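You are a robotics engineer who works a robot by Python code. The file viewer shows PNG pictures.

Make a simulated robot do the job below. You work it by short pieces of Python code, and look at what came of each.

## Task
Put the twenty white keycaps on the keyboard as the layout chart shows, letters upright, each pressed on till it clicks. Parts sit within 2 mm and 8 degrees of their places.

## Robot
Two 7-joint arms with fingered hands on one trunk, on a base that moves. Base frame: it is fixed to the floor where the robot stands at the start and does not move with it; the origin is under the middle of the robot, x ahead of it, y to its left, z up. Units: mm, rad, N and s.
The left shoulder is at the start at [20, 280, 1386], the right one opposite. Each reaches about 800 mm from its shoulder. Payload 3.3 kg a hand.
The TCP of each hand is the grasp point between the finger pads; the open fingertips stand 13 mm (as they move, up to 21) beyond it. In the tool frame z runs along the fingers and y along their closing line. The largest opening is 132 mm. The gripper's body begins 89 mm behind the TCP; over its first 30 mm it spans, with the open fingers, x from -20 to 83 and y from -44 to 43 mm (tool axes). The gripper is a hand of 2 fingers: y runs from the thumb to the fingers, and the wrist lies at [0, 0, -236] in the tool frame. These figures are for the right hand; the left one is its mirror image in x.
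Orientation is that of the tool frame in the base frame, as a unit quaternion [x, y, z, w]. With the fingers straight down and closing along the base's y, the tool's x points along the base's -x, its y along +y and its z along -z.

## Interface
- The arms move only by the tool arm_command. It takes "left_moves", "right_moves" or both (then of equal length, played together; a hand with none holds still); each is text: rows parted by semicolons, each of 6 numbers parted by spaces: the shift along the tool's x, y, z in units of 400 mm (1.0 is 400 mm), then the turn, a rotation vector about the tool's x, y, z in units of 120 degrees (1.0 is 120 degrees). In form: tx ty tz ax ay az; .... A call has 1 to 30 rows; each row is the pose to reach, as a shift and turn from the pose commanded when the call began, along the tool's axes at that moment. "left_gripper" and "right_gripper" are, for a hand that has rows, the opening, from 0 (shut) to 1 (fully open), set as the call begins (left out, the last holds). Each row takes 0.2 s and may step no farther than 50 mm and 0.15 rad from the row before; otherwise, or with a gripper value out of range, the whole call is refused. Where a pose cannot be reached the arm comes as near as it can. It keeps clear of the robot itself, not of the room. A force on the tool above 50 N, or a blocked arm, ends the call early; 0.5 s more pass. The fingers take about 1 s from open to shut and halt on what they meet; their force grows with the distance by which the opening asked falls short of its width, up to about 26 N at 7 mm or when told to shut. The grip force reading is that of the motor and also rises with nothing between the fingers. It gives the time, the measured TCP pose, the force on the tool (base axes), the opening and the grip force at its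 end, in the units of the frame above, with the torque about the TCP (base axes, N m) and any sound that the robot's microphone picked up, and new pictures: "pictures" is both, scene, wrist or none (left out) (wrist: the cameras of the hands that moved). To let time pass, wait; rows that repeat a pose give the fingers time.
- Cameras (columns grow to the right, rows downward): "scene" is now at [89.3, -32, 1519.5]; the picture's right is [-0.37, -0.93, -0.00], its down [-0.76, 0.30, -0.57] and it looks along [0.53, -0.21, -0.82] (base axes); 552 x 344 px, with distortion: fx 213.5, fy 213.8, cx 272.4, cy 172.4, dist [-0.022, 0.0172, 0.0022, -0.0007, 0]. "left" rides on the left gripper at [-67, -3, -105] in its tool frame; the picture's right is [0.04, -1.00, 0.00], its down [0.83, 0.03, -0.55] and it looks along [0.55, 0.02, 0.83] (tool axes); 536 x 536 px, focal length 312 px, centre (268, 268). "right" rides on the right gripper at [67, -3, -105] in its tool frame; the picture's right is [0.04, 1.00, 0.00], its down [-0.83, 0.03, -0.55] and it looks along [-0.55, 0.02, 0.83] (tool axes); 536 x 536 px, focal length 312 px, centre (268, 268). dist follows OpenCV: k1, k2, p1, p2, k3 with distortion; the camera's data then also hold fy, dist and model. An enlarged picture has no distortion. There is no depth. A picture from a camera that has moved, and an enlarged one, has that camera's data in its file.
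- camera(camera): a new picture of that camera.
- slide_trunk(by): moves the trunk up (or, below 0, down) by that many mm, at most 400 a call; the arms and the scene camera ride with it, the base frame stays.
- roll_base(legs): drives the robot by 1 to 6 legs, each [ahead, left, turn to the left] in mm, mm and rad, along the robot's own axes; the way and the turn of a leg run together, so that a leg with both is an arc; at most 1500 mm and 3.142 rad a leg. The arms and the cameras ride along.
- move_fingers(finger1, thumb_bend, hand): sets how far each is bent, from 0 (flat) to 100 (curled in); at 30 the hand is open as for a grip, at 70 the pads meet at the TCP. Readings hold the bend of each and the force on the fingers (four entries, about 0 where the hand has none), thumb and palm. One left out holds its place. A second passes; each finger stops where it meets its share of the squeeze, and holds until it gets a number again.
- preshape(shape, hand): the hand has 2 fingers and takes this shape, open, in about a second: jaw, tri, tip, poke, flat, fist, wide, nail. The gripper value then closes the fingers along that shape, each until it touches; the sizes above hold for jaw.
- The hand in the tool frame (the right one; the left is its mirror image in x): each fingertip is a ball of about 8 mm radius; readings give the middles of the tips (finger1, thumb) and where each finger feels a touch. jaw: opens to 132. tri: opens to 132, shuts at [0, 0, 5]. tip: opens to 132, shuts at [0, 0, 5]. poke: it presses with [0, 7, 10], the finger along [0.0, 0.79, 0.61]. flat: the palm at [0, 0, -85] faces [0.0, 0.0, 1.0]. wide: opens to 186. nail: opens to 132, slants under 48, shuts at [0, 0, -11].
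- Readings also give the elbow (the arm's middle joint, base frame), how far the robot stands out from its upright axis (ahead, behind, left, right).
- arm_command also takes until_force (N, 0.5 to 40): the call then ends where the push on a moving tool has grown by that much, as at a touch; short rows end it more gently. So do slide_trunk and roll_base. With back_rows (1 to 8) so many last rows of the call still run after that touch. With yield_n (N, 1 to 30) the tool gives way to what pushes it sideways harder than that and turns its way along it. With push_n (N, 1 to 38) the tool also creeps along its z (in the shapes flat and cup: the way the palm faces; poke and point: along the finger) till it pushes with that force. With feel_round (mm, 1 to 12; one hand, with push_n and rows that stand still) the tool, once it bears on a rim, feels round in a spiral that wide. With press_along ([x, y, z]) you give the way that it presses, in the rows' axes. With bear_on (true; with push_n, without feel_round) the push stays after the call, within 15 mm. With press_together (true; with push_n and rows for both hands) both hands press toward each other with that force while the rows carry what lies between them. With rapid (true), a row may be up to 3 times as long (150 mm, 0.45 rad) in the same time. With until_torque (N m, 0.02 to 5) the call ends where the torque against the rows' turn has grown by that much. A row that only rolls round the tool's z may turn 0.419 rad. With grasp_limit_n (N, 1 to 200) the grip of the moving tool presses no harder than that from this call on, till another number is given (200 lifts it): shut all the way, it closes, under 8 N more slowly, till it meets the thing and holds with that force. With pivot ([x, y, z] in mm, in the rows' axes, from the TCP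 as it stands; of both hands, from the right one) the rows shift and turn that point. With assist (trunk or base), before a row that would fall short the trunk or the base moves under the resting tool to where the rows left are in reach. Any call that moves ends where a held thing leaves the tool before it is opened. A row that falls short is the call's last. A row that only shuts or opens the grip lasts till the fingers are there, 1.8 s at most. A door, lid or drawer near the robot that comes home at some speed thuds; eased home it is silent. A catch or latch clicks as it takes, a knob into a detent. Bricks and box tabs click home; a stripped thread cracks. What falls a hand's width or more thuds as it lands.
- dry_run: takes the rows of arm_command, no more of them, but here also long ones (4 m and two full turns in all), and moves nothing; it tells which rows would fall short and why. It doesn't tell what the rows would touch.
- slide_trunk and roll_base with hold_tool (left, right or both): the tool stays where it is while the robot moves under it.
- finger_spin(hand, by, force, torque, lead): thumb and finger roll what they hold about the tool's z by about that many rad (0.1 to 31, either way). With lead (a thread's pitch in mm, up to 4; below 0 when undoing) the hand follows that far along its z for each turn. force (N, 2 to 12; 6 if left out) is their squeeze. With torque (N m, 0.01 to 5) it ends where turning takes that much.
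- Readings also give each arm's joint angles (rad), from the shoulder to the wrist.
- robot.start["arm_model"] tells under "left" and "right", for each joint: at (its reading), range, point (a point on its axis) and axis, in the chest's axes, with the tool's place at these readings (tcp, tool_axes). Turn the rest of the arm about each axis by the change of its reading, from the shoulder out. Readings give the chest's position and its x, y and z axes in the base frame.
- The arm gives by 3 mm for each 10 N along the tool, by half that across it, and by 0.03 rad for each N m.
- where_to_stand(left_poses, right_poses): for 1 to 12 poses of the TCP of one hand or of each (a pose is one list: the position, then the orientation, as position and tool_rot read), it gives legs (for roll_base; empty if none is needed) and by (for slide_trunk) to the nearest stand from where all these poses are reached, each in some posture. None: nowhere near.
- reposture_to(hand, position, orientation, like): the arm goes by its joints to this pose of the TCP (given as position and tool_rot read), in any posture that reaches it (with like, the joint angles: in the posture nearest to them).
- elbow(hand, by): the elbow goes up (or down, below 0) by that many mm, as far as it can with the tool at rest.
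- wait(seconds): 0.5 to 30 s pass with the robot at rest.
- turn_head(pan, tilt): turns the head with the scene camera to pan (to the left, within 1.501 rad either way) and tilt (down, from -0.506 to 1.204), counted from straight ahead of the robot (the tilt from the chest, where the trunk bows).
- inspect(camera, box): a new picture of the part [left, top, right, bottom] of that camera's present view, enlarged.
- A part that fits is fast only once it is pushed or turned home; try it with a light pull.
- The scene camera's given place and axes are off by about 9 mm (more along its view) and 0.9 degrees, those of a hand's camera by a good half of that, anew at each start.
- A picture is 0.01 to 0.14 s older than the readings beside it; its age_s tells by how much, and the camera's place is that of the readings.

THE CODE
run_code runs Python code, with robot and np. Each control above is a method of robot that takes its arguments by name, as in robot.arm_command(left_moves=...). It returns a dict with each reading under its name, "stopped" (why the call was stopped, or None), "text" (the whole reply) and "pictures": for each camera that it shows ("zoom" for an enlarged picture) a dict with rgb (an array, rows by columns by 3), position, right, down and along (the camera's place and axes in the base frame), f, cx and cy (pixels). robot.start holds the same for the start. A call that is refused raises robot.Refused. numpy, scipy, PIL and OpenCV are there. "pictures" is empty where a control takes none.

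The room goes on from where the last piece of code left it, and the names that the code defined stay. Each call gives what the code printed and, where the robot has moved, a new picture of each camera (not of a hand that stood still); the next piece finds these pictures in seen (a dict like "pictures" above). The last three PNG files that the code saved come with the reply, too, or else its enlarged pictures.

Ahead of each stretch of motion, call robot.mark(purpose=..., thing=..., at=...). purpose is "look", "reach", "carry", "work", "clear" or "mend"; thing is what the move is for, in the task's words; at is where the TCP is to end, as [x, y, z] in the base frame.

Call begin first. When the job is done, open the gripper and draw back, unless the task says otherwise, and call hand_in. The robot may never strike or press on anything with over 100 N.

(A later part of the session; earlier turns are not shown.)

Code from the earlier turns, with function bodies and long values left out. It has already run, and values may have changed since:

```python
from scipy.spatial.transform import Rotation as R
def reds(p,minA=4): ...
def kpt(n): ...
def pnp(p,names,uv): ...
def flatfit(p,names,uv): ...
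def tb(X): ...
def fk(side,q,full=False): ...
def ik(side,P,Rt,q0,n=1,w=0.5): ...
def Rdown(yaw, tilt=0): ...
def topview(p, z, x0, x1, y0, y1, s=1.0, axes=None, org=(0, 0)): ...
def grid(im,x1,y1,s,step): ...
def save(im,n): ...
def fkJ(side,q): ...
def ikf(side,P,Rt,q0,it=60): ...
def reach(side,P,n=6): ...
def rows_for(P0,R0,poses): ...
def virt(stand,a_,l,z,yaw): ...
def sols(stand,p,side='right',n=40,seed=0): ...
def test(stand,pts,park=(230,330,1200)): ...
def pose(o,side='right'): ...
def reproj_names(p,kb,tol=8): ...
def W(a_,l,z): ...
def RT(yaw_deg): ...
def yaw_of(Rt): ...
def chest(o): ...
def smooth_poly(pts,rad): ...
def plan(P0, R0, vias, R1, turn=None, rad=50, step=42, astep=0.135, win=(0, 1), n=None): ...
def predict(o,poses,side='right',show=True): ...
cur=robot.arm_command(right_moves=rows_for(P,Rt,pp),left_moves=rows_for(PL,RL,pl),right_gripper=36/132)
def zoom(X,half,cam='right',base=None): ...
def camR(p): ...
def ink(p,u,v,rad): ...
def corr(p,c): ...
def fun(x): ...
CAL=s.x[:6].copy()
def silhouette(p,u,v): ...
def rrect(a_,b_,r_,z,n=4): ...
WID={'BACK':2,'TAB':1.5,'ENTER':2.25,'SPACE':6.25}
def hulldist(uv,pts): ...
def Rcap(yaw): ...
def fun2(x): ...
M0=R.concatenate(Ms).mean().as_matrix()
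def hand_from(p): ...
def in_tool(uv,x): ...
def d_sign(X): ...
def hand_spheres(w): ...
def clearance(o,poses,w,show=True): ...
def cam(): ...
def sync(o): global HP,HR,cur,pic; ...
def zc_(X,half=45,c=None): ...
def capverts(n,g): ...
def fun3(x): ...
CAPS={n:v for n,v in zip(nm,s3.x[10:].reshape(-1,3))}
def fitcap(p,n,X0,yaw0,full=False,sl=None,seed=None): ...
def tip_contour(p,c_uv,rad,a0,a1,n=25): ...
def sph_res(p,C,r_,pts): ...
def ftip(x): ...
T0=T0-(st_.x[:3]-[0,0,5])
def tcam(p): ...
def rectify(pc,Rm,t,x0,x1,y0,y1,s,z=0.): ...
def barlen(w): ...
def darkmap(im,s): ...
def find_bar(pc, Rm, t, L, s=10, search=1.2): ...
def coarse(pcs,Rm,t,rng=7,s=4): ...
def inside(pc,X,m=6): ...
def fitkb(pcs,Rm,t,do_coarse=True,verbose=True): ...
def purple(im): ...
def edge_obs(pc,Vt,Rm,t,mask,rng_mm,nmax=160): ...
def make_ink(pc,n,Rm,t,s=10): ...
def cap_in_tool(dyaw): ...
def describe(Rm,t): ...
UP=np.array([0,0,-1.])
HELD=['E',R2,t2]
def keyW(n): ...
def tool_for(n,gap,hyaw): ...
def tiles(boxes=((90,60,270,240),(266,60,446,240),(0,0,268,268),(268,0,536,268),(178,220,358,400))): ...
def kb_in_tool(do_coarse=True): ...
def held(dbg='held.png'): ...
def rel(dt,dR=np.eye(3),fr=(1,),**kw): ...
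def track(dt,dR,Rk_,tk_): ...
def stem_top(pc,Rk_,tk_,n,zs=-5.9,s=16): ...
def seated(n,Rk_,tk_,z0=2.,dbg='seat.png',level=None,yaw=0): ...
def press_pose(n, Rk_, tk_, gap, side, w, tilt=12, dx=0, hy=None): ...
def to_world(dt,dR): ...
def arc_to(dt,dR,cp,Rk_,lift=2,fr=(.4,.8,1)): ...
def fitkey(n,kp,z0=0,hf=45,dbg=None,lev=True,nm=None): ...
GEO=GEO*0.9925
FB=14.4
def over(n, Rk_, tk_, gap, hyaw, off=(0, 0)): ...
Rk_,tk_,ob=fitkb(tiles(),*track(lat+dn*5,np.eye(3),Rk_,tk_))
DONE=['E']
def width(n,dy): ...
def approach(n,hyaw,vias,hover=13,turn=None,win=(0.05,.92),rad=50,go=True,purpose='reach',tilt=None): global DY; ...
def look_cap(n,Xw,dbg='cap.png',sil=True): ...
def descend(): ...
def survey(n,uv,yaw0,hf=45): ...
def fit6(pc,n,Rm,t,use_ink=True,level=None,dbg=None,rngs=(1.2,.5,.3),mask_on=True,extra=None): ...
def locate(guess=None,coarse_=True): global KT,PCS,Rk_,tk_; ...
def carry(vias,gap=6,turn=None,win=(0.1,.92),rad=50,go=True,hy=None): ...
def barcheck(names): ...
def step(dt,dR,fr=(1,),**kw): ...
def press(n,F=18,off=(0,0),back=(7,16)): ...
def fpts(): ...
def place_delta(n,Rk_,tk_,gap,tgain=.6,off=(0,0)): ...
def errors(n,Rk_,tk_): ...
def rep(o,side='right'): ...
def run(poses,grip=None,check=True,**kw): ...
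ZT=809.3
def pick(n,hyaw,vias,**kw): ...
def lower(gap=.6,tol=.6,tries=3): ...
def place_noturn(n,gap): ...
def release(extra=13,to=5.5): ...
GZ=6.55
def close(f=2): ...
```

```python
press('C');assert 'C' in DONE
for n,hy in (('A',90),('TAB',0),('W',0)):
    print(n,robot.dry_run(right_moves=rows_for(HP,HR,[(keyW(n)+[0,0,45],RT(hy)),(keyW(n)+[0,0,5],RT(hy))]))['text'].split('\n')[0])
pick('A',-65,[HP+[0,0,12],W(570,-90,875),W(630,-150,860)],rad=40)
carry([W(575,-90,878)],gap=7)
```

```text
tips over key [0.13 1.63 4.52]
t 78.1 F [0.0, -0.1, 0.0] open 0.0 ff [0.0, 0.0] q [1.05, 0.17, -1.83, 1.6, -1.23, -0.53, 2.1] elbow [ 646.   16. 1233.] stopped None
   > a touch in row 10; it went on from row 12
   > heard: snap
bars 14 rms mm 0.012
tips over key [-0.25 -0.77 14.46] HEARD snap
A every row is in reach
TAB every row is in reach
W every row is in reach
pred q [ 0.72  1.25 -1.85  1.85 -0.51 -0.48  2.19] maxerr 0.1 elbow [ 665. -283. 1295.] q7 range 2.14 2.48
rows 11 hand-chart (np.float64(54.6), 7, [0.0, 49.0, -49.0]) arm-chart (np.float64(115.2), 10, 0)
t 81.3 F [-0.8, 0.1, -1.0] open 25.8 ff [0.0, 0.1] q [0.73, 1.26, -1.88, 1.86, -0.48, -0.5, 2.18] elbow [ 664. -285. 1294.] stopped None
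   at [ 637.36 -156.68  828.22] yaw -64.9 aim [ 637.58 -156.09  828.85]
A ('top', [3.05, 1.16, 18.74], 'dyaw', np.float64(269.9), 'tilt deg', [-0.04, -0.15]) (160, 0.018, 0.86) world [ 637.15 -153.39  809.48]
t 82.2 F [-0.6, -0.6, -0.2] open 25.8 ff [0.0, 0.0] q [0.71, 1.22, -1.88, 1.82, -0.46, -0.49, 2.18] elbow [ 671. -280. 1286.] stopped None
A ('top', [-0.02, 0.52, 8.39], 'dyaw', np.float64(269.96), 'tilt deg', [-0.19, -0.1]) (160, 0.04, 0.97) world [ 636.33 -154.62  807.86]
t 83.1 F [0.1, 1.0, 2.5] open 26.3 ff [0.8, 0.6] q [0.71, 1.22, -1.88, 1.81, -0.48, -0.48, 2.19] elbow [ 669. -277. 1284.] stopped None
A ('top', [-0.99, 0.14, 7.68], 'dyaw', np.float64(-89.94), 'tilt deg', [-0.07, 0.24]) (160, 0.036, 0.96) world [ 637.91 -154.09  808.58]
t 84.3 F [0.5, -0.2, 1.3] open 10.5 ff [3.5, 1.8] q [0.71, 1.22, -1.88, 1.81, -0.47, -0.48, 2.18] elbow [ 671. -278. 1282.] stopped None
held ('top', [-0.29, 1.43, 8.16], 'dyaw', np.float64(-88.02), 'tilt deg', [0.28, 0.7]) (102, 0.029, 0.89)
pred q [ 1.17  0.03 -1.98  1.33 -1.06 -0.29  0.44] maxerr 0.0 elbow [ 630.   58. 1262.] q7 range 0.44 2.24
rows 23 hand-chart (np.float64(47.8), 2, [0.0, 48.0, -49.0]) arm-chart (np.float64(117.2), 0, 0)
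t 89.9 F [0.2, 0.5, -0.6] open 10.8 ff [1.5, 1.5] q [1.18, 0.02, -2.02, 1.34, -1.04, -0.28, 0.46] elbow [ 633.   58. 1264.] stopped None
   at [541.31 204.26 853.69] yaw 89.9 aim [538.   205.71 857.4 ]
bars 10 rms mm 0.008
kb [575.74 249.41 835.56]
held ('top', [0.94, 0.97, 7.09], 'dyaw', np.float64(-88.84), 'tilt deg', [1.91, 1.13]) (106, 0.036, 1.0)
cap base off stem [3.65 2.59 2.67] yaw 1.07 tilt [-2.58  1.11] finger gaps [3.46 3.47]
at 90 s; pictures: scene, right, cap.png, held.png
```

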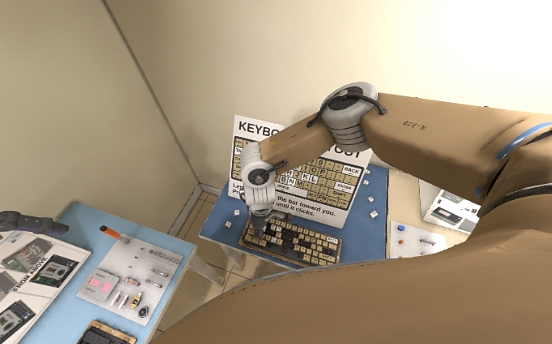

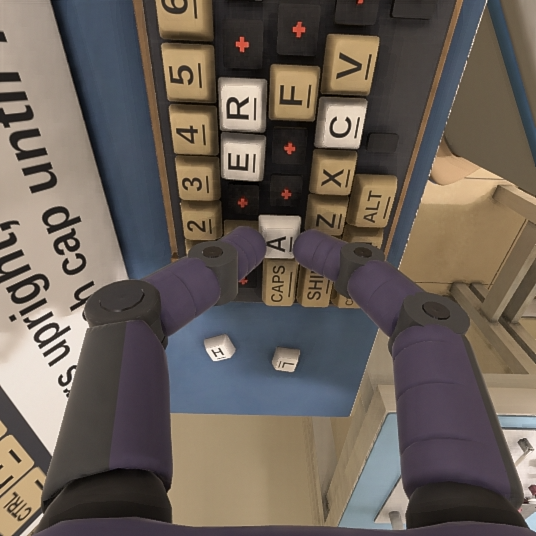

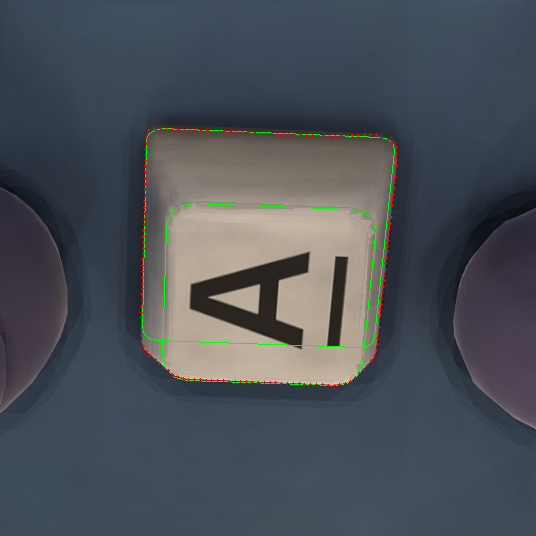

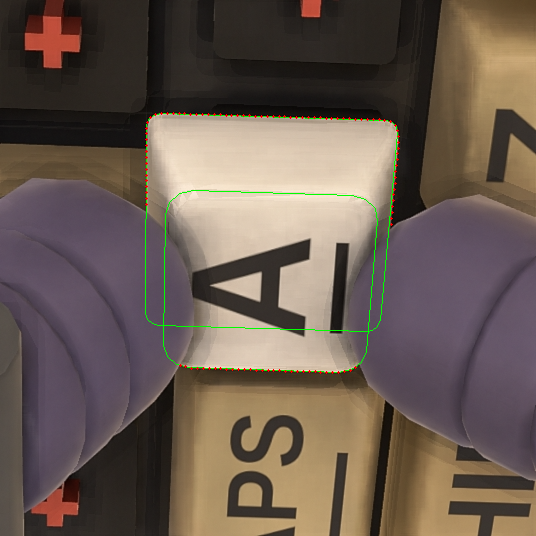

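```python
p=zc_(HP+HR@(HELD[2]+[0,0,3]),45)
for ui,lv in ((True,None),(False,None),(False,(UP,.02))):
    R2,t2,q=fit6(tcam(p),'A',HELD[1],HELD[2],use_ink=ui,level=lv,rngs=(.5,.3));print(describe(R2,t2),q,'base',t2-R2[:,2]*GEO[2])
barcheck(DONE)
survey('H',(219,348),0);survey('L',(286,360),0)
```

```text
('top', [0.95, 0.97, 7.07], 'dyaw', np.float64(-88.85), 'tilt deg', [1.89, 1.13]) (106, 0.035, 1.0) base [ 1.22  1.13 15.19]
('top', [1.42, 1.11, 7.01], 'dyaw', np.float64(-89.79), 'tilt deg', [-3.75, -0.56]) (105, 0.015, 1.0) base [ 0.89  1.03 15.11]
('top', [1.22, 1.1, 7.06], 'dyaw', np.float64(-89.79), 'tilt deg', [-1.6, -0.53]) (106, 0.014, 0.99) base [ 1.    1.03 15.18]
 bar E [-0.2  -0.   -2.06] slope [-0.27  0.03]
 bar R [-0.02 -0.01 -0.05] slope [-0.12  0.03]
 bar BACK not seen
 bar C [0.01 0.   0.23] slope [-0.16 -0.27]
survey H [575.89 314.79  21.66] rms 0.37
survey L [526.63 325.37  -9.81] rms 0.92
at 90 s; pictures: 397_zoom.png, 398_zoom.png, 399_zoom.png
```

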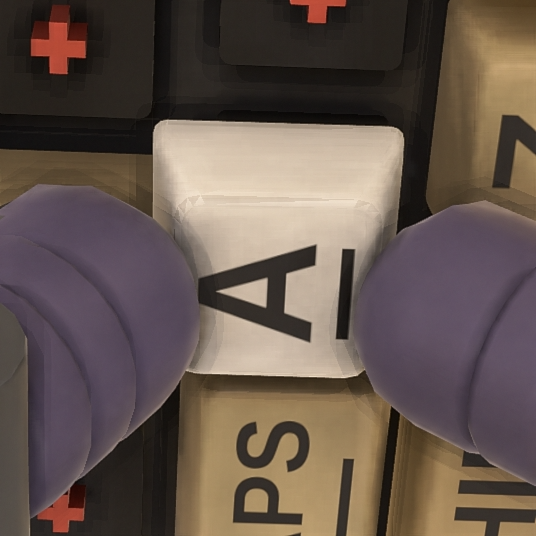

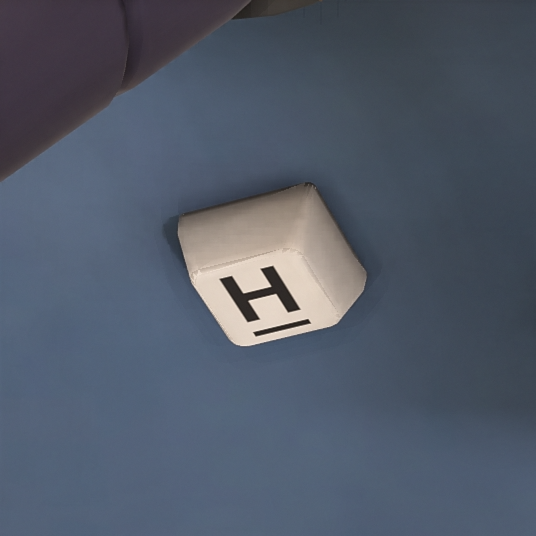

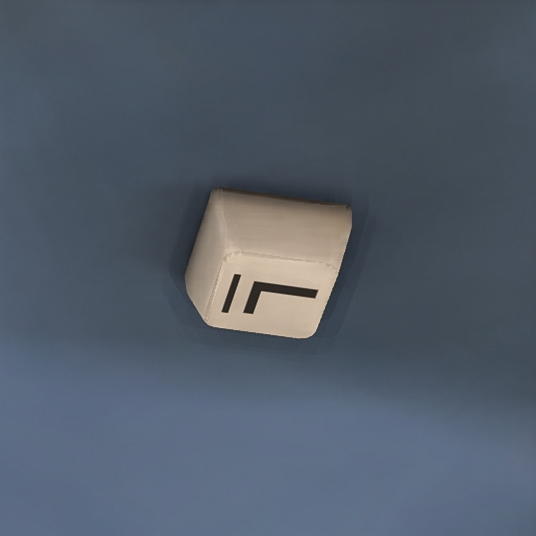

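```python
CAPS['H'][2]=-68.3;CAPS['L'][2]=170.2
def held(dbg='held.png'):
    n=HELD[0];hf={1:45,1.5:55,2:65,2.25:70}.get(WID.get(n,1),150)
    p=zc_(HP+HR@(HELD[2]+[0,0,3]),hf);pc=tcam(p);R2,t2,q=fit6(pc,n,HELD[1],HELD[2],dbg=dbg,level=(UP,.05))
    if q[1]>.025 or q[2]<.93:
        R3,t3,q3=fit6(pc,n,R2,t2,use_ink=False,level=(UP,.015),dbg=dbg,rngs=(.5,.3));print('   (with print',describe(R2,t2),q,')');R2,t2,q=R3,t3,q3
    print('held',describe(R2,t2),q);HELD[1:]=[R2,t2];return p
def descend():
    n,Rm,t=HELD
    tw=HP+HR@t;ray_=tw-(HP+HR@(T0+M0@CAL[:3]));ray_/=-ray_[2]
    t=t+HR.T@(ray_*.4*(tw[2]-ZT))   # blend the seen depth with the table's known height
    dR=Rm@cap_in_tool(DY).T;dt=t-dR@np.array([0,.6,GZ])
    rel(dt,dR,(.7,1));t2=dR.T@(t-dt)
    return look_cap(n,HP+HR@t2,sil=False)
def touching(): ff=cur['right_finger forces'];return max(ff[0],ff[4])>.25
def pick(n,hyaw,vias,**kw):
    approach(n,hyaw,vias,**kw);finish_pick()
def finish_pick():
    n=HELD[0];Rm,t=descend();zw=HP[2]-ZT
    if abs(t[0])>2.2 or abs(t[1]-.6)>2.5 or (not touching() and .6*t[2]+.4*zw>7.7): Rm,t=descend()
    close(2);assert cur['right_opening']>width(n,DY)-9.5
held()
assert lower()
release()
```

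```text
held ('top', [0.98, 0.97, 7.02], 'dyaw', np.float64(-88.88), 'tilt deg', [1.87, 1.07]) (106, 0.022, 0.99)
cap base off stem [3.68 2.6  2.74] yaw 1.03 tilt [-2.54  1.06] finger gaps [3.46 3.47]
t 90.7 F [0.2, -0.2, 0.2] open 10.8 ff [2.0, 1.5] q [1.17, 0.02, -2.02, 1.35, -1.02, -0.32, 0.49] elbow [ 630.   58. 1262.] stopped None
bars 10 rms mm 0.007
   asked [-3.26 -2.75 -2.68] got [-3.27 -3.49 -3.64]
held ('top', [0.95, 0.93, 7.1], 'dyaw', np.float64(-88.94), 'tilt deg', [1.95, 1.33]) (107, 0.02, 1.0)
cap base off stem [-0.02 -0.71 -1.03] yaw -0.09 tilt [-1.13  0.58] finger gaps [-0.4   0.05]
t 91.3 F [-0.5, -0.5, 1.2] open 10.8 ff [1.5, 1.5] q [1.17, 0.02, -2.02, 1.35, -1.02, -0.32, 0.49] elbow [ 630.   58. 1260.] stopped None
bars 10 rms mm 0.007
   asked [0.02 1.   1.  ] got [-0.49 -0.01  1.01]
held ('top', [0.92, 0.93, 7.16], 'dyaw', np.float64(-88.9), 'tilt deg', [2.0, 1.52]) (107, 0.02, 0.99)
cap base off stem [-0.52 -0.75 -0.08] yaw -0.01 tilt [-1.2   0.81] finger gaps [0.62 1.04]
t 91.8 F [0.2, 0.0, 0.5] open 10.8 ff [1.5, 1.5] q [1.17, 0.03, -2.02, 1.36, -1.02, -0.32, 0.49] elbow [ 632.   56. 1260.] stopped None
bars 10 rms mm 0.008
   asked [ 0.7   1.   -0.02] got [1.47 1.53 0.73]
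held ('top', [0.93, 0.93, 7.15], 'dyaw', np.float64(-88.83), 'tilt deg', [2.0, 1.56]) (107, 0.021, 1.0)
cap base off stem [0.95 0.79 0.66] yaw 0.01 tilt [-1.19  0.82] finger gaps [1.34 1.78]
t 92.4 F [0.2, 0.4, -0.8] open 10.8 ff [1.6, 1.5] q [1.17, 0.02, -2.02, 1.35, -1.03, -0.32, 0.49] elbow [ 630.   60. 1261.] stopped None
bars 10 rms mm 0.008
   asked [-1.17 -0.98 -0.74] got [-1.56 -2.02 -0.32]
held ('top', [0.93, 0.93, 7.15], 'dyaw', np.float64(-88.96), 'tilt deg', [1.96, 1.4]) (107, 0.023, 1.0)
cap base off stem [-0.62 -1.22  0.34] yaw -0.07 tilt [-1.17  0.69] finger gaps [1.03 1.45]
Traceback (most recent call last):
  File "code62", line 24, in <module>
    assert lower()
           ~~~~~^^
AssertionError
at 92 s; pictures: scene, right, held.png
```

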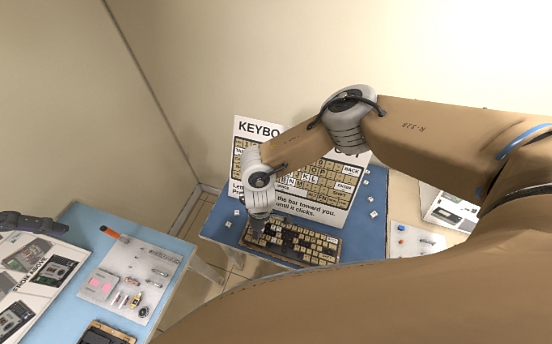

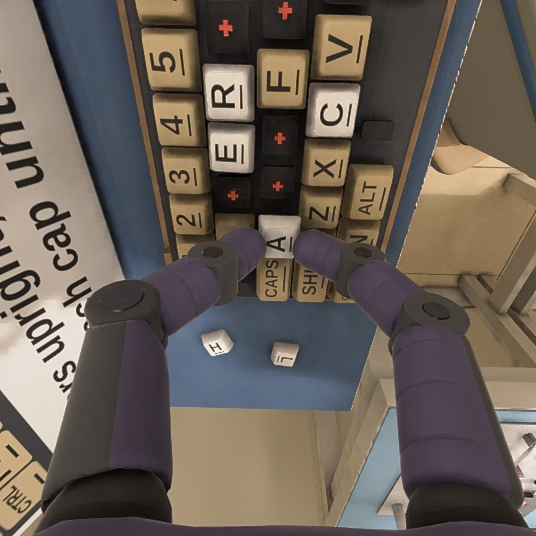

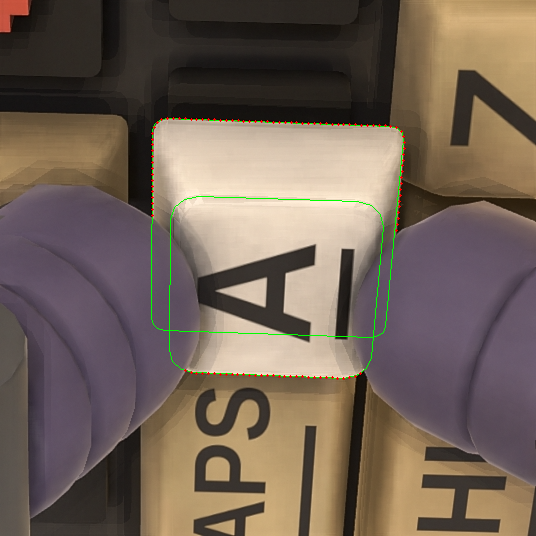

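```python
def lower(gap=.7,tol=.75,tries=3,hist=None,cum=None):
    n=HELD[0];c,yaw,tl,fg=errors(n,Rk_,tk_)
    if hist is None:
        dt,dR=place_delta(n,Rk_,tk_,gap,tgain=0 if np.abs(tl).max()<3 else .6)
        step(dt,dR,(.7,1) if np.linalg.norm(dt)>4 else (1,));held();c,yaw,tl,fg=errors(n,Rk_,tk_)
        cum=np.zeros(3);hist=[np.r_[c[:2],fg.min()-gap]]
    for k in range(tries+1):
        if np.abs(c[:2]).max()<=tol and abs(yaw)<1.5 and fg.min()<gap+1.6: return True
        if k==tries: break
        d=-np.mean(hist,0)-cum
        if len(hist)==1: d*=.8
        cum=cum+d
        step(Rk_@d,np.eye(3) if abs(yaw)<1 else R.from_rotvec(-Rk_[:,2]*np.radians(yaw)).as_matrix());held();c,yaw,tl,fg=errors(n,Rk_,tk_)
        hist.append(np.r_[c[:2],fg.min()-gap]-cum)
    return False
assert lower(hist=[np.array(v) for v in [(-.02,-.71,-.5),(-.54,-1.75,-.5),(.23,-1.21,-.3),(-.17,-2.24,.1)]],cum=np.array([-.45,1.02,.24]))
release()
```

```text
cap base off stem [-0.62 -1.22  0.34] yaw -0.07 tilt [-1.17  0.69] finger gaps [1.03 1.45]
t 92.8 F [0.9, -0.1, -0.5] open 10.8 ff [1.6, 1.5] q [1.17, 0.02, -2.02, 1.35, -1.02, -0.32, 0.49] elbow [ 630.   60. 1259.] stopped None
bars 10 rms mm 0.007
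   asked [0.58 0.46 0.06] got [ 0.46  0.83 -0.29]
held ('top', [0.93, 0.93, 7.16], 'dyaw', np.float64(-88.86), 'tilt deg', [1.99, 1.54]) (107, 0.022, 1.0)
cap base off stem [-0.17 -0.4   0.04] yaw -0.00 tilt [-1.18  0.8 ] finger gaps [0.73 1.17]
t 94.4 F [-0.7, -0.1, -0.3] open 22.4 ff [0.0, 0.0] q [1.18, 0.03, -2.01, 1.38, -1.04, -0.32, 0.5] elbow [ 631.   55. 1263.] stopped None
bars 10 rms mm 0.008
A top off place [-0.31  0.11  0.92] yaw 0.17 tilt [-2.25  0.13] (160, 0.032, 0.97)
at 94 s; pictures: scene, right, held.png, seat.png
```

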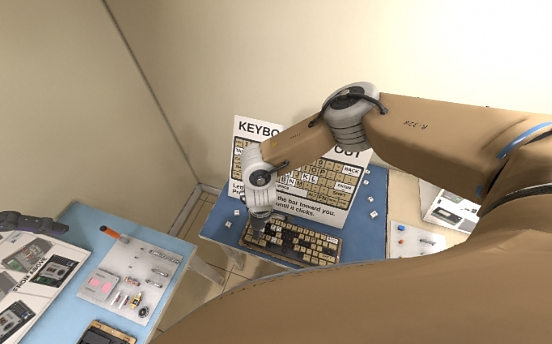

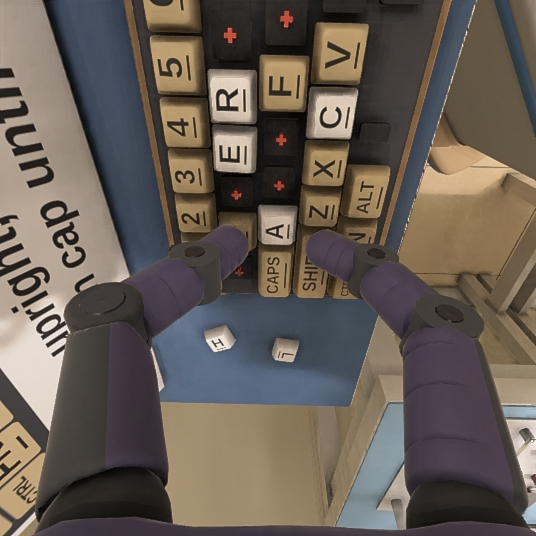

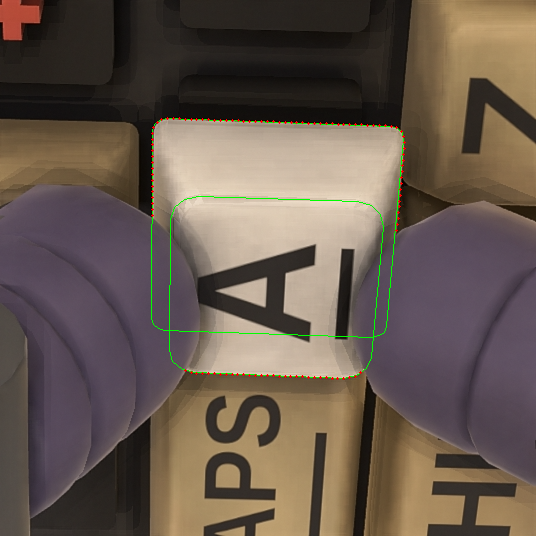

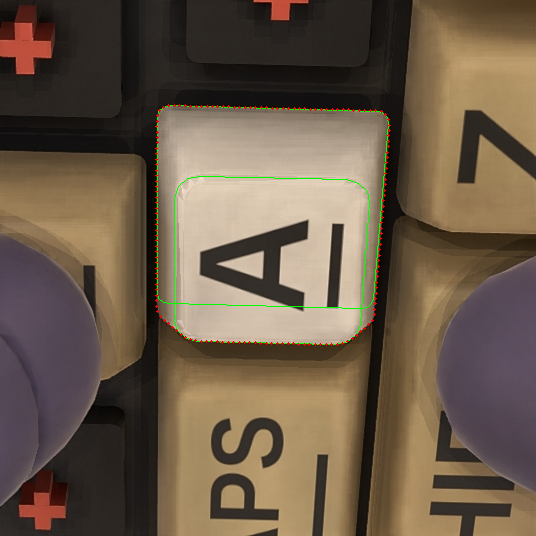

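```python
press('A');assert 'A' in DONE
pick('TAB',48.6,[HP+[0,0,12],W(570,-90,875),W(690,-145,865)],rad=50)
carry([W(680,-145,865),W(570,-80,878)],gap=8)
```

```text
tips over key [-0.36 -0.03  6.51]
t 97.4 F [0.3, -0.3, -0.3] open 0.3 ff [0.1, 0.0] q [1.19, 0.04, -2.0, 1.41, -1.06, -0.33, 0.52] elbow [ 636.   56. 1268.] stopped None
   > a touch in row 8; it went on from row 12
   > heard: snap
bars 9 rms mm 0.007
tips over key [ 0.41 -0.48 14.53] HEARD snap
pred q [ 1.07  1.16 -2.14  1.58 -0.54 -0.2   0.23] maxerr 0.1 elbow [ 692. -246. 1307.] q7 range 0.23 0.78
rows 13 hand-chart (np.float64(53.3), 11, [0.0, 0.0, -125.0]) arm-chart (np.float64(63.1), 12, 0)
t 100.8 F [-0.2, 0.0, -0.1] open 35.0 ff [0.0, 0.0] q [1.02, 1.17, -2.07, 1.59, -0.55, -0.22, 0.21] elbow [ 693. -251. 1302.] stopped None
   at [ 722.61 -148.06  826.23] yaw 48.5 aim [ 723.01 -147.98  828.85]
TAB ('top', [0.38, 0.48, 16.11], 'dyaw', np.float64(-0.07), 'tilt deg', [-0.21, -0.3]) (160, 0.001, 1.0) world [ 721.89 -148.02  810.13]
t 101.5 F [-1.2, -1.3, 0.8] open 35.2 ff [0.5, 0.0] q [1.0, 1.15, -2.08, 1.56, -0.52, -0.22, 0.21] elbow [ 691. -249. 1294.] stopped None
TAB ('top', [0.82, -1.01, 6.72], 'dyaw', np.float64(-0.05), 'tilt deg', [0.27, -0.09]) (160, 0.015, 1.0) world [ 722.69 -147.76  809.85]
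t 102.6 F [0.7, -0.2, -0.3] open 19.7 ff [1.9, 1.9] q [1.0, 1.15, -2.07, 1.56, -0.52, -0.22, 0.21] elbow [ 691. -249. 1294.] stopped None
held ('top', [1.47, -0.27, 6.92], 'dyaw', np.float64(0.33), 'tilt deg', [0.35, 0.33]) (119, 0.003, 1.0)
pred q [ 1.11 -0.   -1.81  1.1  -1.15 -0.31  1.8 ] maxerr 0.1 elbow [ 617.   63. 1248.] q7 range 0.22 1.91
rows 14 hand-chart (np.float64(53.0), 0, [0.0, 0.0, -125.0]) arm-chart (np.float64(66.9), 0, 0)
t 106.5 F [0.1, -0.5, 0.8] open 20.4 ff [1.1, 1.1] q [1.08, 0.0, -1.78, 1.1, -1.16, -0.34, 1.78] elbow [ 615.   58. 1242.] stopped None
   at [556.12 233.67 853.2 ] yaw 0.0 aim [557.05 234.74 858.4 ]
bars 10 rms mm 0.008
kb [572.66 251.28 834.5 ]
held ('top', [1.51, -0.55, 8.03], 'dyaw', np.float64(0.32), 'tilt deg', [0.15, 3.0]) (122, 0.025, 0.99)
cap base off stem [3.57 1.01 2.7 ] yaw 0.36 tilt [2.74 0.46] finger gaps [4.34 4.53]
at 107 s; pictures: scene, right, cap.png, held.png
```

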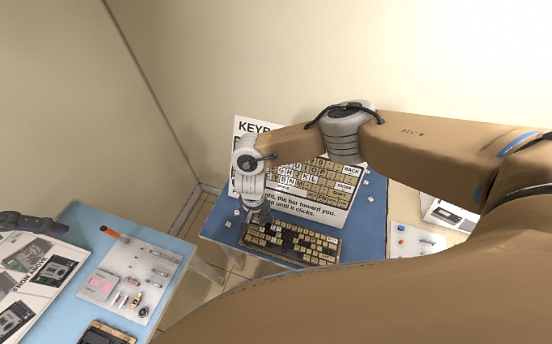

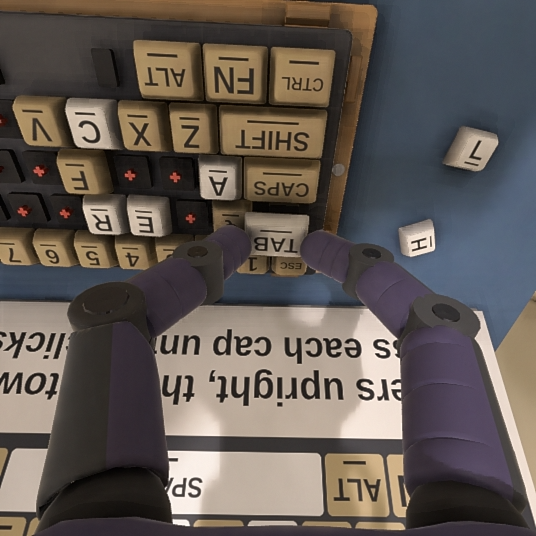

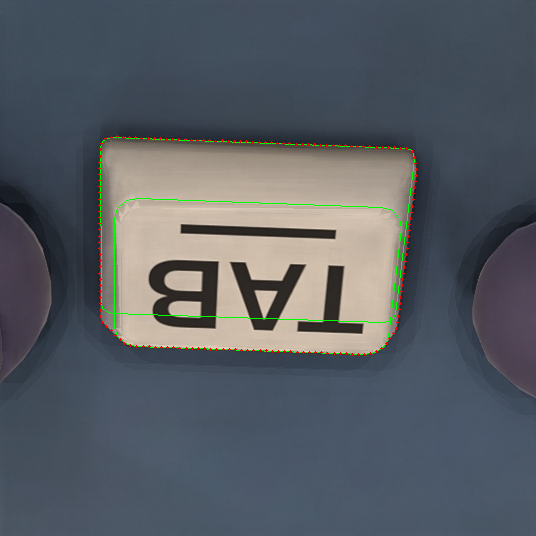

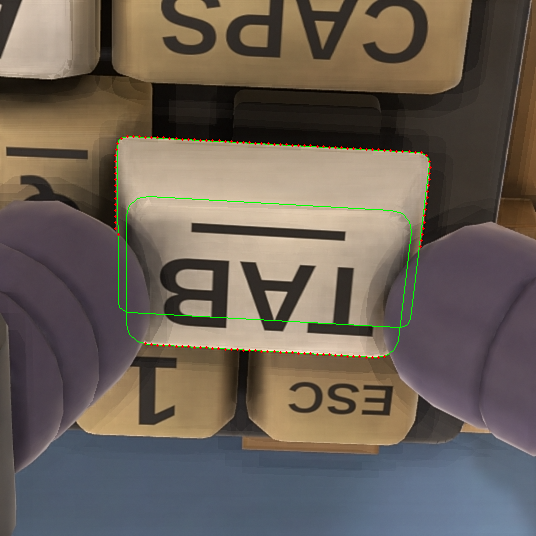

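```python
pL=zc_(W(526.6,325.4,806),35);save(pL['rgb'],'a.png')
assert lower()
release()
```

```text
cap base off stem [3.57 1.01 2.7 ] yaw 0.36 tilt [2.74 0.46] finger gaps [4.34 4.53]
t 107.2 F [0.5, -0.9, 0.2] open 20.4 ff [1.3, 1.1] q [1.08, -0.02, -1.79, 1.05, -1.15, -0.33, 1.77] elbow [ 613.   66. 1246.] stopped None
bars 10 rms mm 0.011
   asked [-3.56 -1.01 -3.63] got [-4.91 -0.08 -3.39]
held ('top', [1.53, -0.55, 8.02], 'dyaw', np.float64(0.2), 'tilt deg', [0.18, 2.79]) (121, 0.025, 1.0)
cap base off stem [-1.29  0.89 -0.69] yaw -0.31 tilt [2.41 0.55] finger gaps [0.9  1.18]
t 107.9 F [-0.4, 0.3, 0.3] open 20.4 ff [1.2, 1.1] q [1.08, -0.02, -1.78, 1.06, -1.15, -0.33, 1.77] elbow [ 609.   62. 1241.] stopped None
bars 10 rms mm 0.010
   asked [ 1.04 -0.71 -0.16] got [ 1.13 -0.55  0.13]
held ('top', [1.54, -0.55, 7.99], 'dyaw', np.float64(0.19), 'tilt deg', [0.17, 2.79]) (121, 0.023, 1.0)
cap base off stem [-0.18  0.33 -0.53] yaw -0.24 tilt [2.47 0.5 ] finger gaps [1.05 1.29]
t 109.4 F [-1.0, 0.7, 0.2] open 31.7 ff [0.0, 0.0] q [1.08, -0.01, -1.78, 1.08, -1.16, -0.34, 1.79] elbow [ 614.   64. 1242.] stopped None
bars 12 rms mm 0.011
TAB top off place [0.11 0.08 0.74] yaw -0.31 tilt [ 0.07 -0.46] (160, 0.022, 0.99)
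at 109 s; pictures: scene, right, a.png, held.png, seat.png
```

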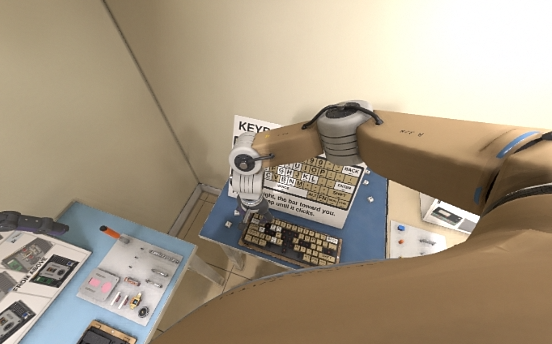

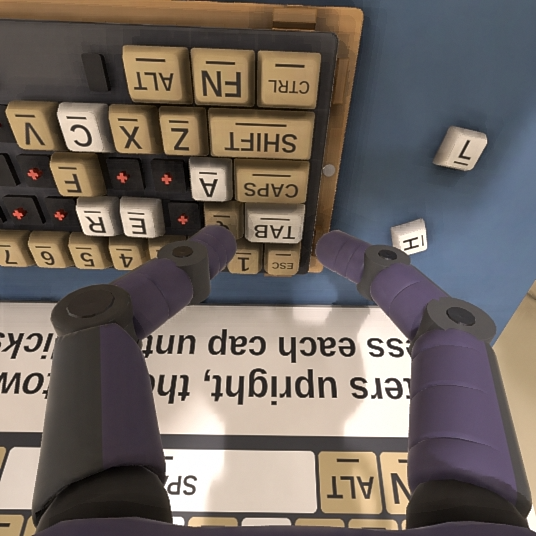

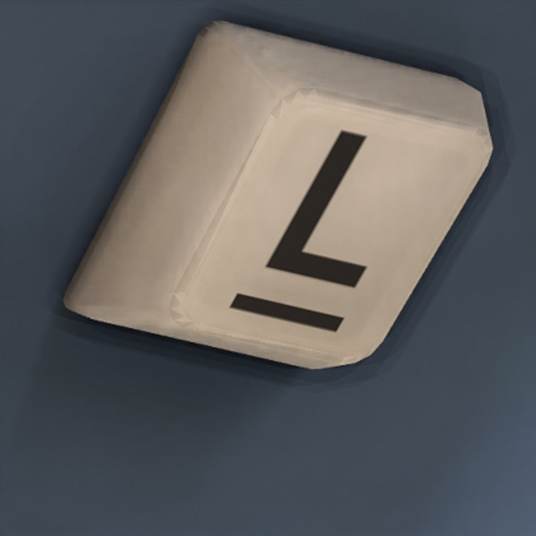

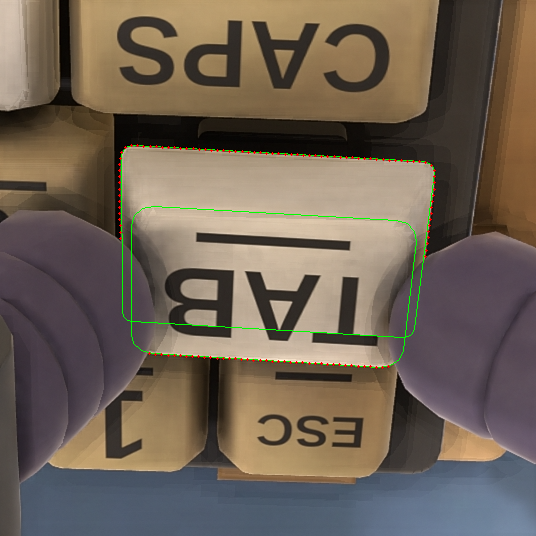

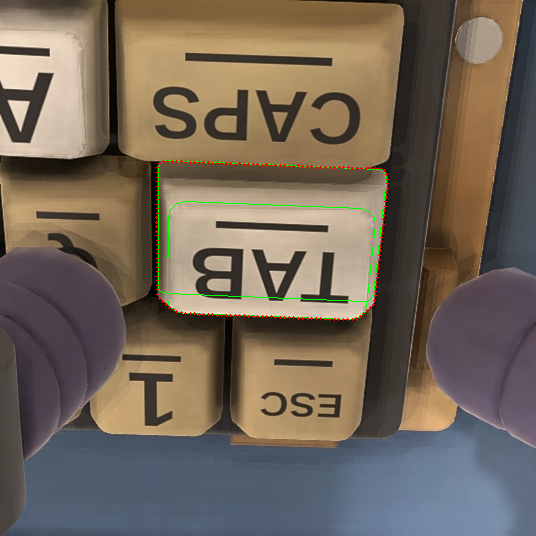

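```python
press('TAB');assert 'TAB' in DONE
pick('W',41,[HP+[0,0,12],W(570,-90,875),W(730,-135,865)],rad=50)
carry([W(720,-135,865),W(570,-90,878)],gap=9)
assert lower()
release()
```

```text
tips over key [-1.36  1.72  5.9 ]
t 112.6 F [0.9, -0.1, -0.2] open 3.5 ff [0.0, 0.0] q [1.08, -0.01, -1.76, 1.08, -1.17, -0.35, 1.78] elbow [ 611.   61. 1241.] stopped stopped in row 13 (right hand): the held thing left the tool; the commanded pose is now the measured one
   > a touch in row 9; it went on from row 12
   > heard: snap
bars 12 rms mm 0.009
tips over key [-1.69 -0.22  6.51] HEARD snap
pred q [ 1.02  1.07 -1.96  1.3  -0.66 -0.03  0.25] maxerr 0.1 elbow [ 697. -221. 1293.] q7 range 0.25 1.87
rows 15 hand-chart (np.float64(32.1), 11, [0.0, 49.0, -49.0]) arm-chart (np.float64(37.3), 14, 0)
t 116.5 F [-0.2, -0.8, 0.2] open 26.3 ff [0.0, 0.0] q [1.02, 1.09, -1.94, 1.33, -0.66, -0.06, 0.25] elbow [ 697. -229. 1297.] stopped None
   at [ 784.43 -135.21  829.13] yaw 41.1 aim [ 782.2  -133.36  828.85]
W ('top', [1.72, 4.66, 19.87], 'dyaw', np.float64(0.3), 'tilt deg', [0.23, -0.13]) (160, 0.01, 1.0) world [ 780.1  -132.74  809.26]
t 117.3 F [1.3, 0.0, 1.6] open 26.7 ff [1.2, 0.0] q [0.98, 1.05, -1.94, 1.28, -0.64, -0.06, 0.25] elbow [ 697. -222. 1281.] stopped None
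W ('top', [1.22, -0.34, 6.55], 'dyaw', np.float64(-0.21), 'tilt deg', [0.04, 0.31]) (160, 0.017, 1.0) world [ 781.26 -132.82  809.05]
t 118.0 F [-1.2, 2.1, 3.6] open 13.4 ff [3.7, 0.1] q [0.98, 1.05, -1.94, 1.29, -0.64, -0.06, 0.25] elbow [ 695. -223. 1286.] stopped None
t 118.7 F [-0.1, 0.3, 0.8] open 10.0 ff [2.1, 1.9] q [0.98, 1.05, -1.94, 1.29, -0.64, -0.06, 0.25] elbow [ 699. -222. 1286.] stopped None
held ('top', [0.72, 1.77, 6.71], 'dyaw', np.float64(0.05), 'tilt deg', [0.01, 0.05]) (103, 0.01, 1.0)
pred q [ 1.06  0.15 -1.76  1.35 -1.19 -0.44  1.86] maxerr 0.1 elbow [ 643.   24. 1238.] q7 range 0.26 1.96
rows 14 hand-chart (np.float64(33.0), 2, [0.0, 48.0, -49.0]) arm-chart (np.float64(37.5), 0, 0)
t 122.0 F [0.2, 0.2, 0.2] open 8.5 ff [1.6, 1.6] q [1.08, 0.14, -1.78, 1.36, -1.19, -0.42, 1.9] elbow [ 642.   28. 1243.] stopped None
   at [553.29 194.33 861.13] yaw -0.1 aim [556.23 189.89 859.4 ]
bars 15 rms mm 0.012
kb [572.62 250.13 835.16]
held ('top', [0.74, 2.1, 8.53], 'dyaw', np.float64(0.02), 'tilt deg', [0.08, -1.45]) (105, 0.008, 0.99)
cap base off stem [-3.28 -1.02  9.17] yaw -0.05 tilt [-1.41  0.56] finger gaps [11.42 11.4 ]
cap base off stem [-3.28 -1.02  9.17] yaw -0.05 tilt [-1.41  0.56] finger gaps [11.42 11.4 ]
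t 123.2 F [-0.5, 0.7, 0.0] open 8.4 ff [1.9, 1.5] q [1.06, 0.16, -1.79, 1.35, -1.15, -0.44, 1.86] elbow [ 642.   21. 1234.] stopped None
bars 12 rms mm 0.012
   asked [  3.27   1.02 -10.7 ] got [  5.89   2.89 -11.61]
held ('top', [0.79, 2.14, 8.59], 'dyaw', np.float64(-0.77), 'tilt deg', [2.42, -0.29]) (105, 0.009, 0.96)
cap base off stem [ 2.37  1.51 -2.49] yaw -0.85 tilt [-0.12  2.83] finger gaps [-0.15 -0.24]
t 123.8 F [0.7, -0.2, 0.4] open 8.4 ff [1.6, 1.5] q [1.06, 0.16, -1.79, 1.35, -1.15, -0.44, 1.87] elbow [ 642.   21. 1234.] stopped None
bars 14 rms mm 0.023
   asked [-1.89 -1.21  0.75] got [-0.87 -1.57  0.89]
held ('top', [0.8, 2.08, 8.57], 'dyaw', np.float64(0.08), 'tilt deg', [0.32, -1.08]) (104, 0.013, 1.0)
cap base off stem [ 1.67  0.23 -1.59] yaw 0.06 tilt [-0.9  0.7] finger gaps [0.74 0.64]
t 124.3 F [-0.1, -0.3, -0.4] open 8.4 ff [1.5, 1.5] q [1.06, 0.15, -1.79, 1.35, -1.15, -0.43, 1.87] elbow [ 644.   25. 1235.] stopped None
bars 12 rms mm 0.020
   asked [-1.07 -0.27  0.12] got [-1.04  0.45  0.36]
held ('top', [0.83, 2.07, 8.53], 'dyaw', np.float64(0.04), 'tilt deg', [0.35, -1.28]) (104, 0.012, 1.0)
cap base off stem [ 0.66  0.64 -1.19] yaw 0.01 tilt [-1.11  0.79] finger gaps [1.1  1.01]
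t 125.9 F [-1.0, 0.5, -0.7] open 22.4 ff [0.1, 0.0] q [1.06, 0.16, -1.78, 1.36, -1.17, -0.44, 1.88] elbow [ 645.   25. 1239.] stopped None
bars 15 rms mm 0.013
W top off place [-0.09  0.11  1.21] yaw 1.33 tilt [-0.25  0.27] (159, 0.012, 0.99)
at 126 s; pictures: scene, right, cap.png, held.png, seat.png
```

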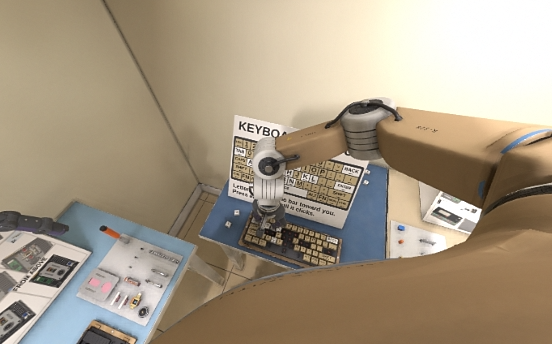

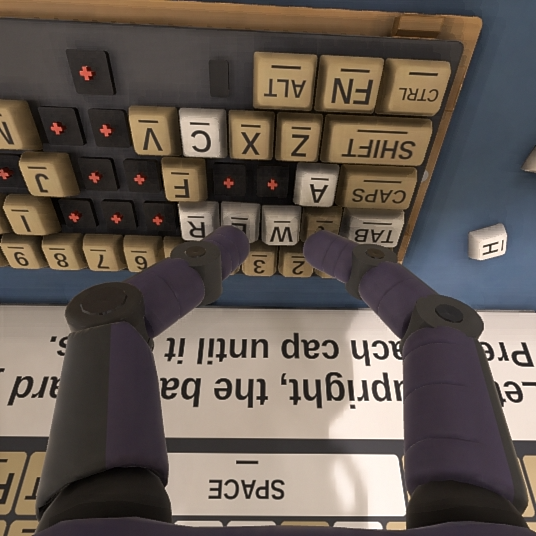

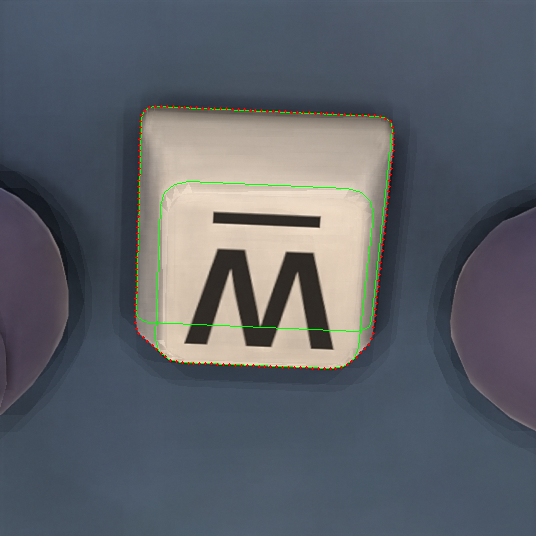

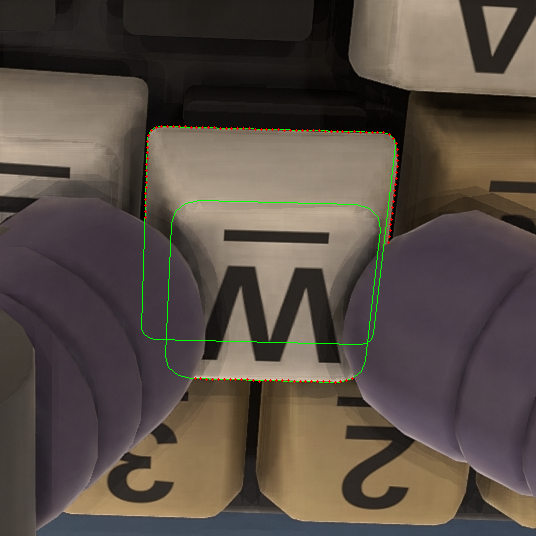

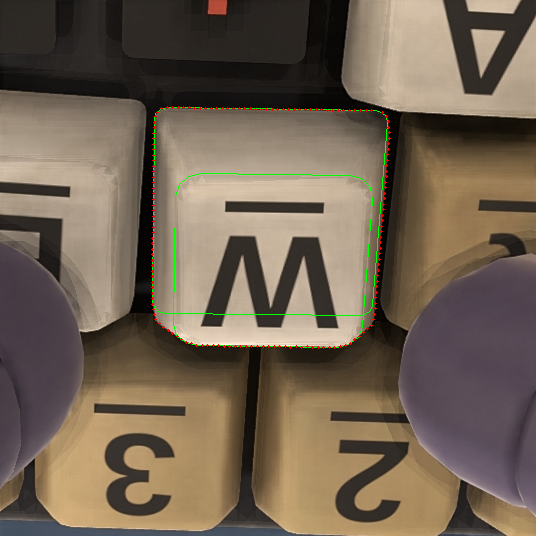

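```python
barcheck(DONE)
press('W');assert 'W' in DONE
def approach(n,hyaw,vias,hover=11,turn=None,win=(0.05,.95),rad=50,go=True,purpose='reach'):
    global DY
    a_,l,yw=CAPS[n];DY=round((yw-hyaw)/90)*90;hy=yw-DY;w=width(n,DY)+7
    X=W(a_,l,ZT+GZ+hover)
    if turn is None: turn=hy-yaw_of(HR)
    pp=plan(HP,HR,vias+[X+[0,0,12]],RT(hy),turn=turn,win=win,rad=rad)+[(X+[0,0,d],RT(hy)) for d in (4,0)];c=clearance(cur,pp,w)
    if not go: return pp
    assert c[0]>8 and c[1]>15 and len(pp)<=30,c
    robot.mark(purpose=purpose,thing='keycap '+n,at=W(a_,l,ZT+GZ).round().tolist())
    run(pp,grip=w,grasp_limit_n=12)
    return look_cap(n,W(a_,l,ZT))
def carry(vias,gap=8,turn=None,win=(0.05,.97),rad=50,go=True,hy=None):
    n=HELD[0];hy=(-DY+90)%360-90 if hy is None else hy
    X,Rt=tool_for(n,gap,hy)
    if turn is None: turn=-yaw_of(HR)+hy-(360*np.round((-yaw_of(HR)+hy)/360))
    pp=[(HP+[0,0,d],HR) for d in (4,14)]+plan(HP+[0,0,14],HR,[HP+[0,0,36]]+vias+[X+[0,0,13]],Rt,turn=turn,win=win,rad=rad)+[(X+[0,0,d],Rt) for d in (5,0)];c=clearance(cur,pp,12)
    if not go: return pp
    assert c[0]>8 and c[1]>15 and len(pp)<=30,c
    robot.mark(purpose='carry',thing='keycap '+n,at=(keyW(n)+[0,0,FB]).round().tolist())
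    o=run(pp);assert o['stopped'] is None
    print('kb',tb(locate()));held();return errors(n,Rk_,tk_)
GF=1.5
def finish_pick():
    n=HELD[0];Rm,t=descend();zw=HP[2]-ZT
    if abs(t[0])>2.2 or abs(t[1]-.6)>2.2 or (not touching() and .6*t[2]+.4*zw>7.5): Rm,t=descend()
    close(GF);assert cur['right_opening']>width(n,DY)-9.5
def close(f=2):
    n=HELD[0];o=robot.arm_command(right_moves='0 0 0 0 0 0',right_gripper=0.0,grasp_limit_n=f);sync(o);rep(o)
    for k in range(3):
        ff=cur['right_finger forces']
        if cur['right_opening']<width(n,DY)-4 and min(ff[0],ff[4])>.7: break
        rel([0,0,-.8 if max(ff[0],ff[4])>1.2 else 0],np.eye(3),(1,1))
    held()
KT=W(573.3,250.2,835.3)
pick('S',-19,[HP+[0,0,12],W(570,-90,875),W(700,-140,865),W(810,-130,860)],rad=50)
carry([W(800,-135,865),W(690,-140,868),W(560,-90,878)],gap=9)
```

```text
bar E [-0.2   0.04 -1.95] slope [0.08 0.47]
 bar R [ 0.    0.03 -0.14] slope [0.23 0.47]
 bar BACK not seen
 bar C [0.02 0.01 0.24] slope [0.19 0.17]
 bar A [-0.07 -0.01 -0.93] slope [-0.19  0.32]
 bar TAB [-0.06  0.02 -0.46] slope [-0.41  0.47]
tips over key [1.67 1.26 5.07]
t 128.9 F [0.0, 0.3, 0.7] open 0.1 ff [0.0, 0.1] q [1.07, 0.16, -1.76, 1.4, -1.2, -0.44, 1.91] elbow [ 652.   24. 1242.] stopped None
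   > a touch in row 9; it went on from row 12
   > heard: snap
few bars 1
Traceback (most recent call last):
  File "code67", line 3, in <module>
    press('W');assert 'W' in DONE
    ~~~~~^^^^^
  File "code55", line 9, in press
    locate((Rk_,tk_+Rk_[:,2]*(g-10)));print('tips over key',Rk_.T@(MID-tk_)-kpt(n),'HEARD',o.get('heard'))
    ~~~~~~^^^^^^^^^^^^^^^^^^^^^^^^^^^
  File "code52", line 41, in locate
    assert len(ob)>=5
           ^^^^^^^^^^
AssertionError
at 129 s; pictures: scene, right, 569_zoom.png, 570_zoom.png, 571_zoom.png
```

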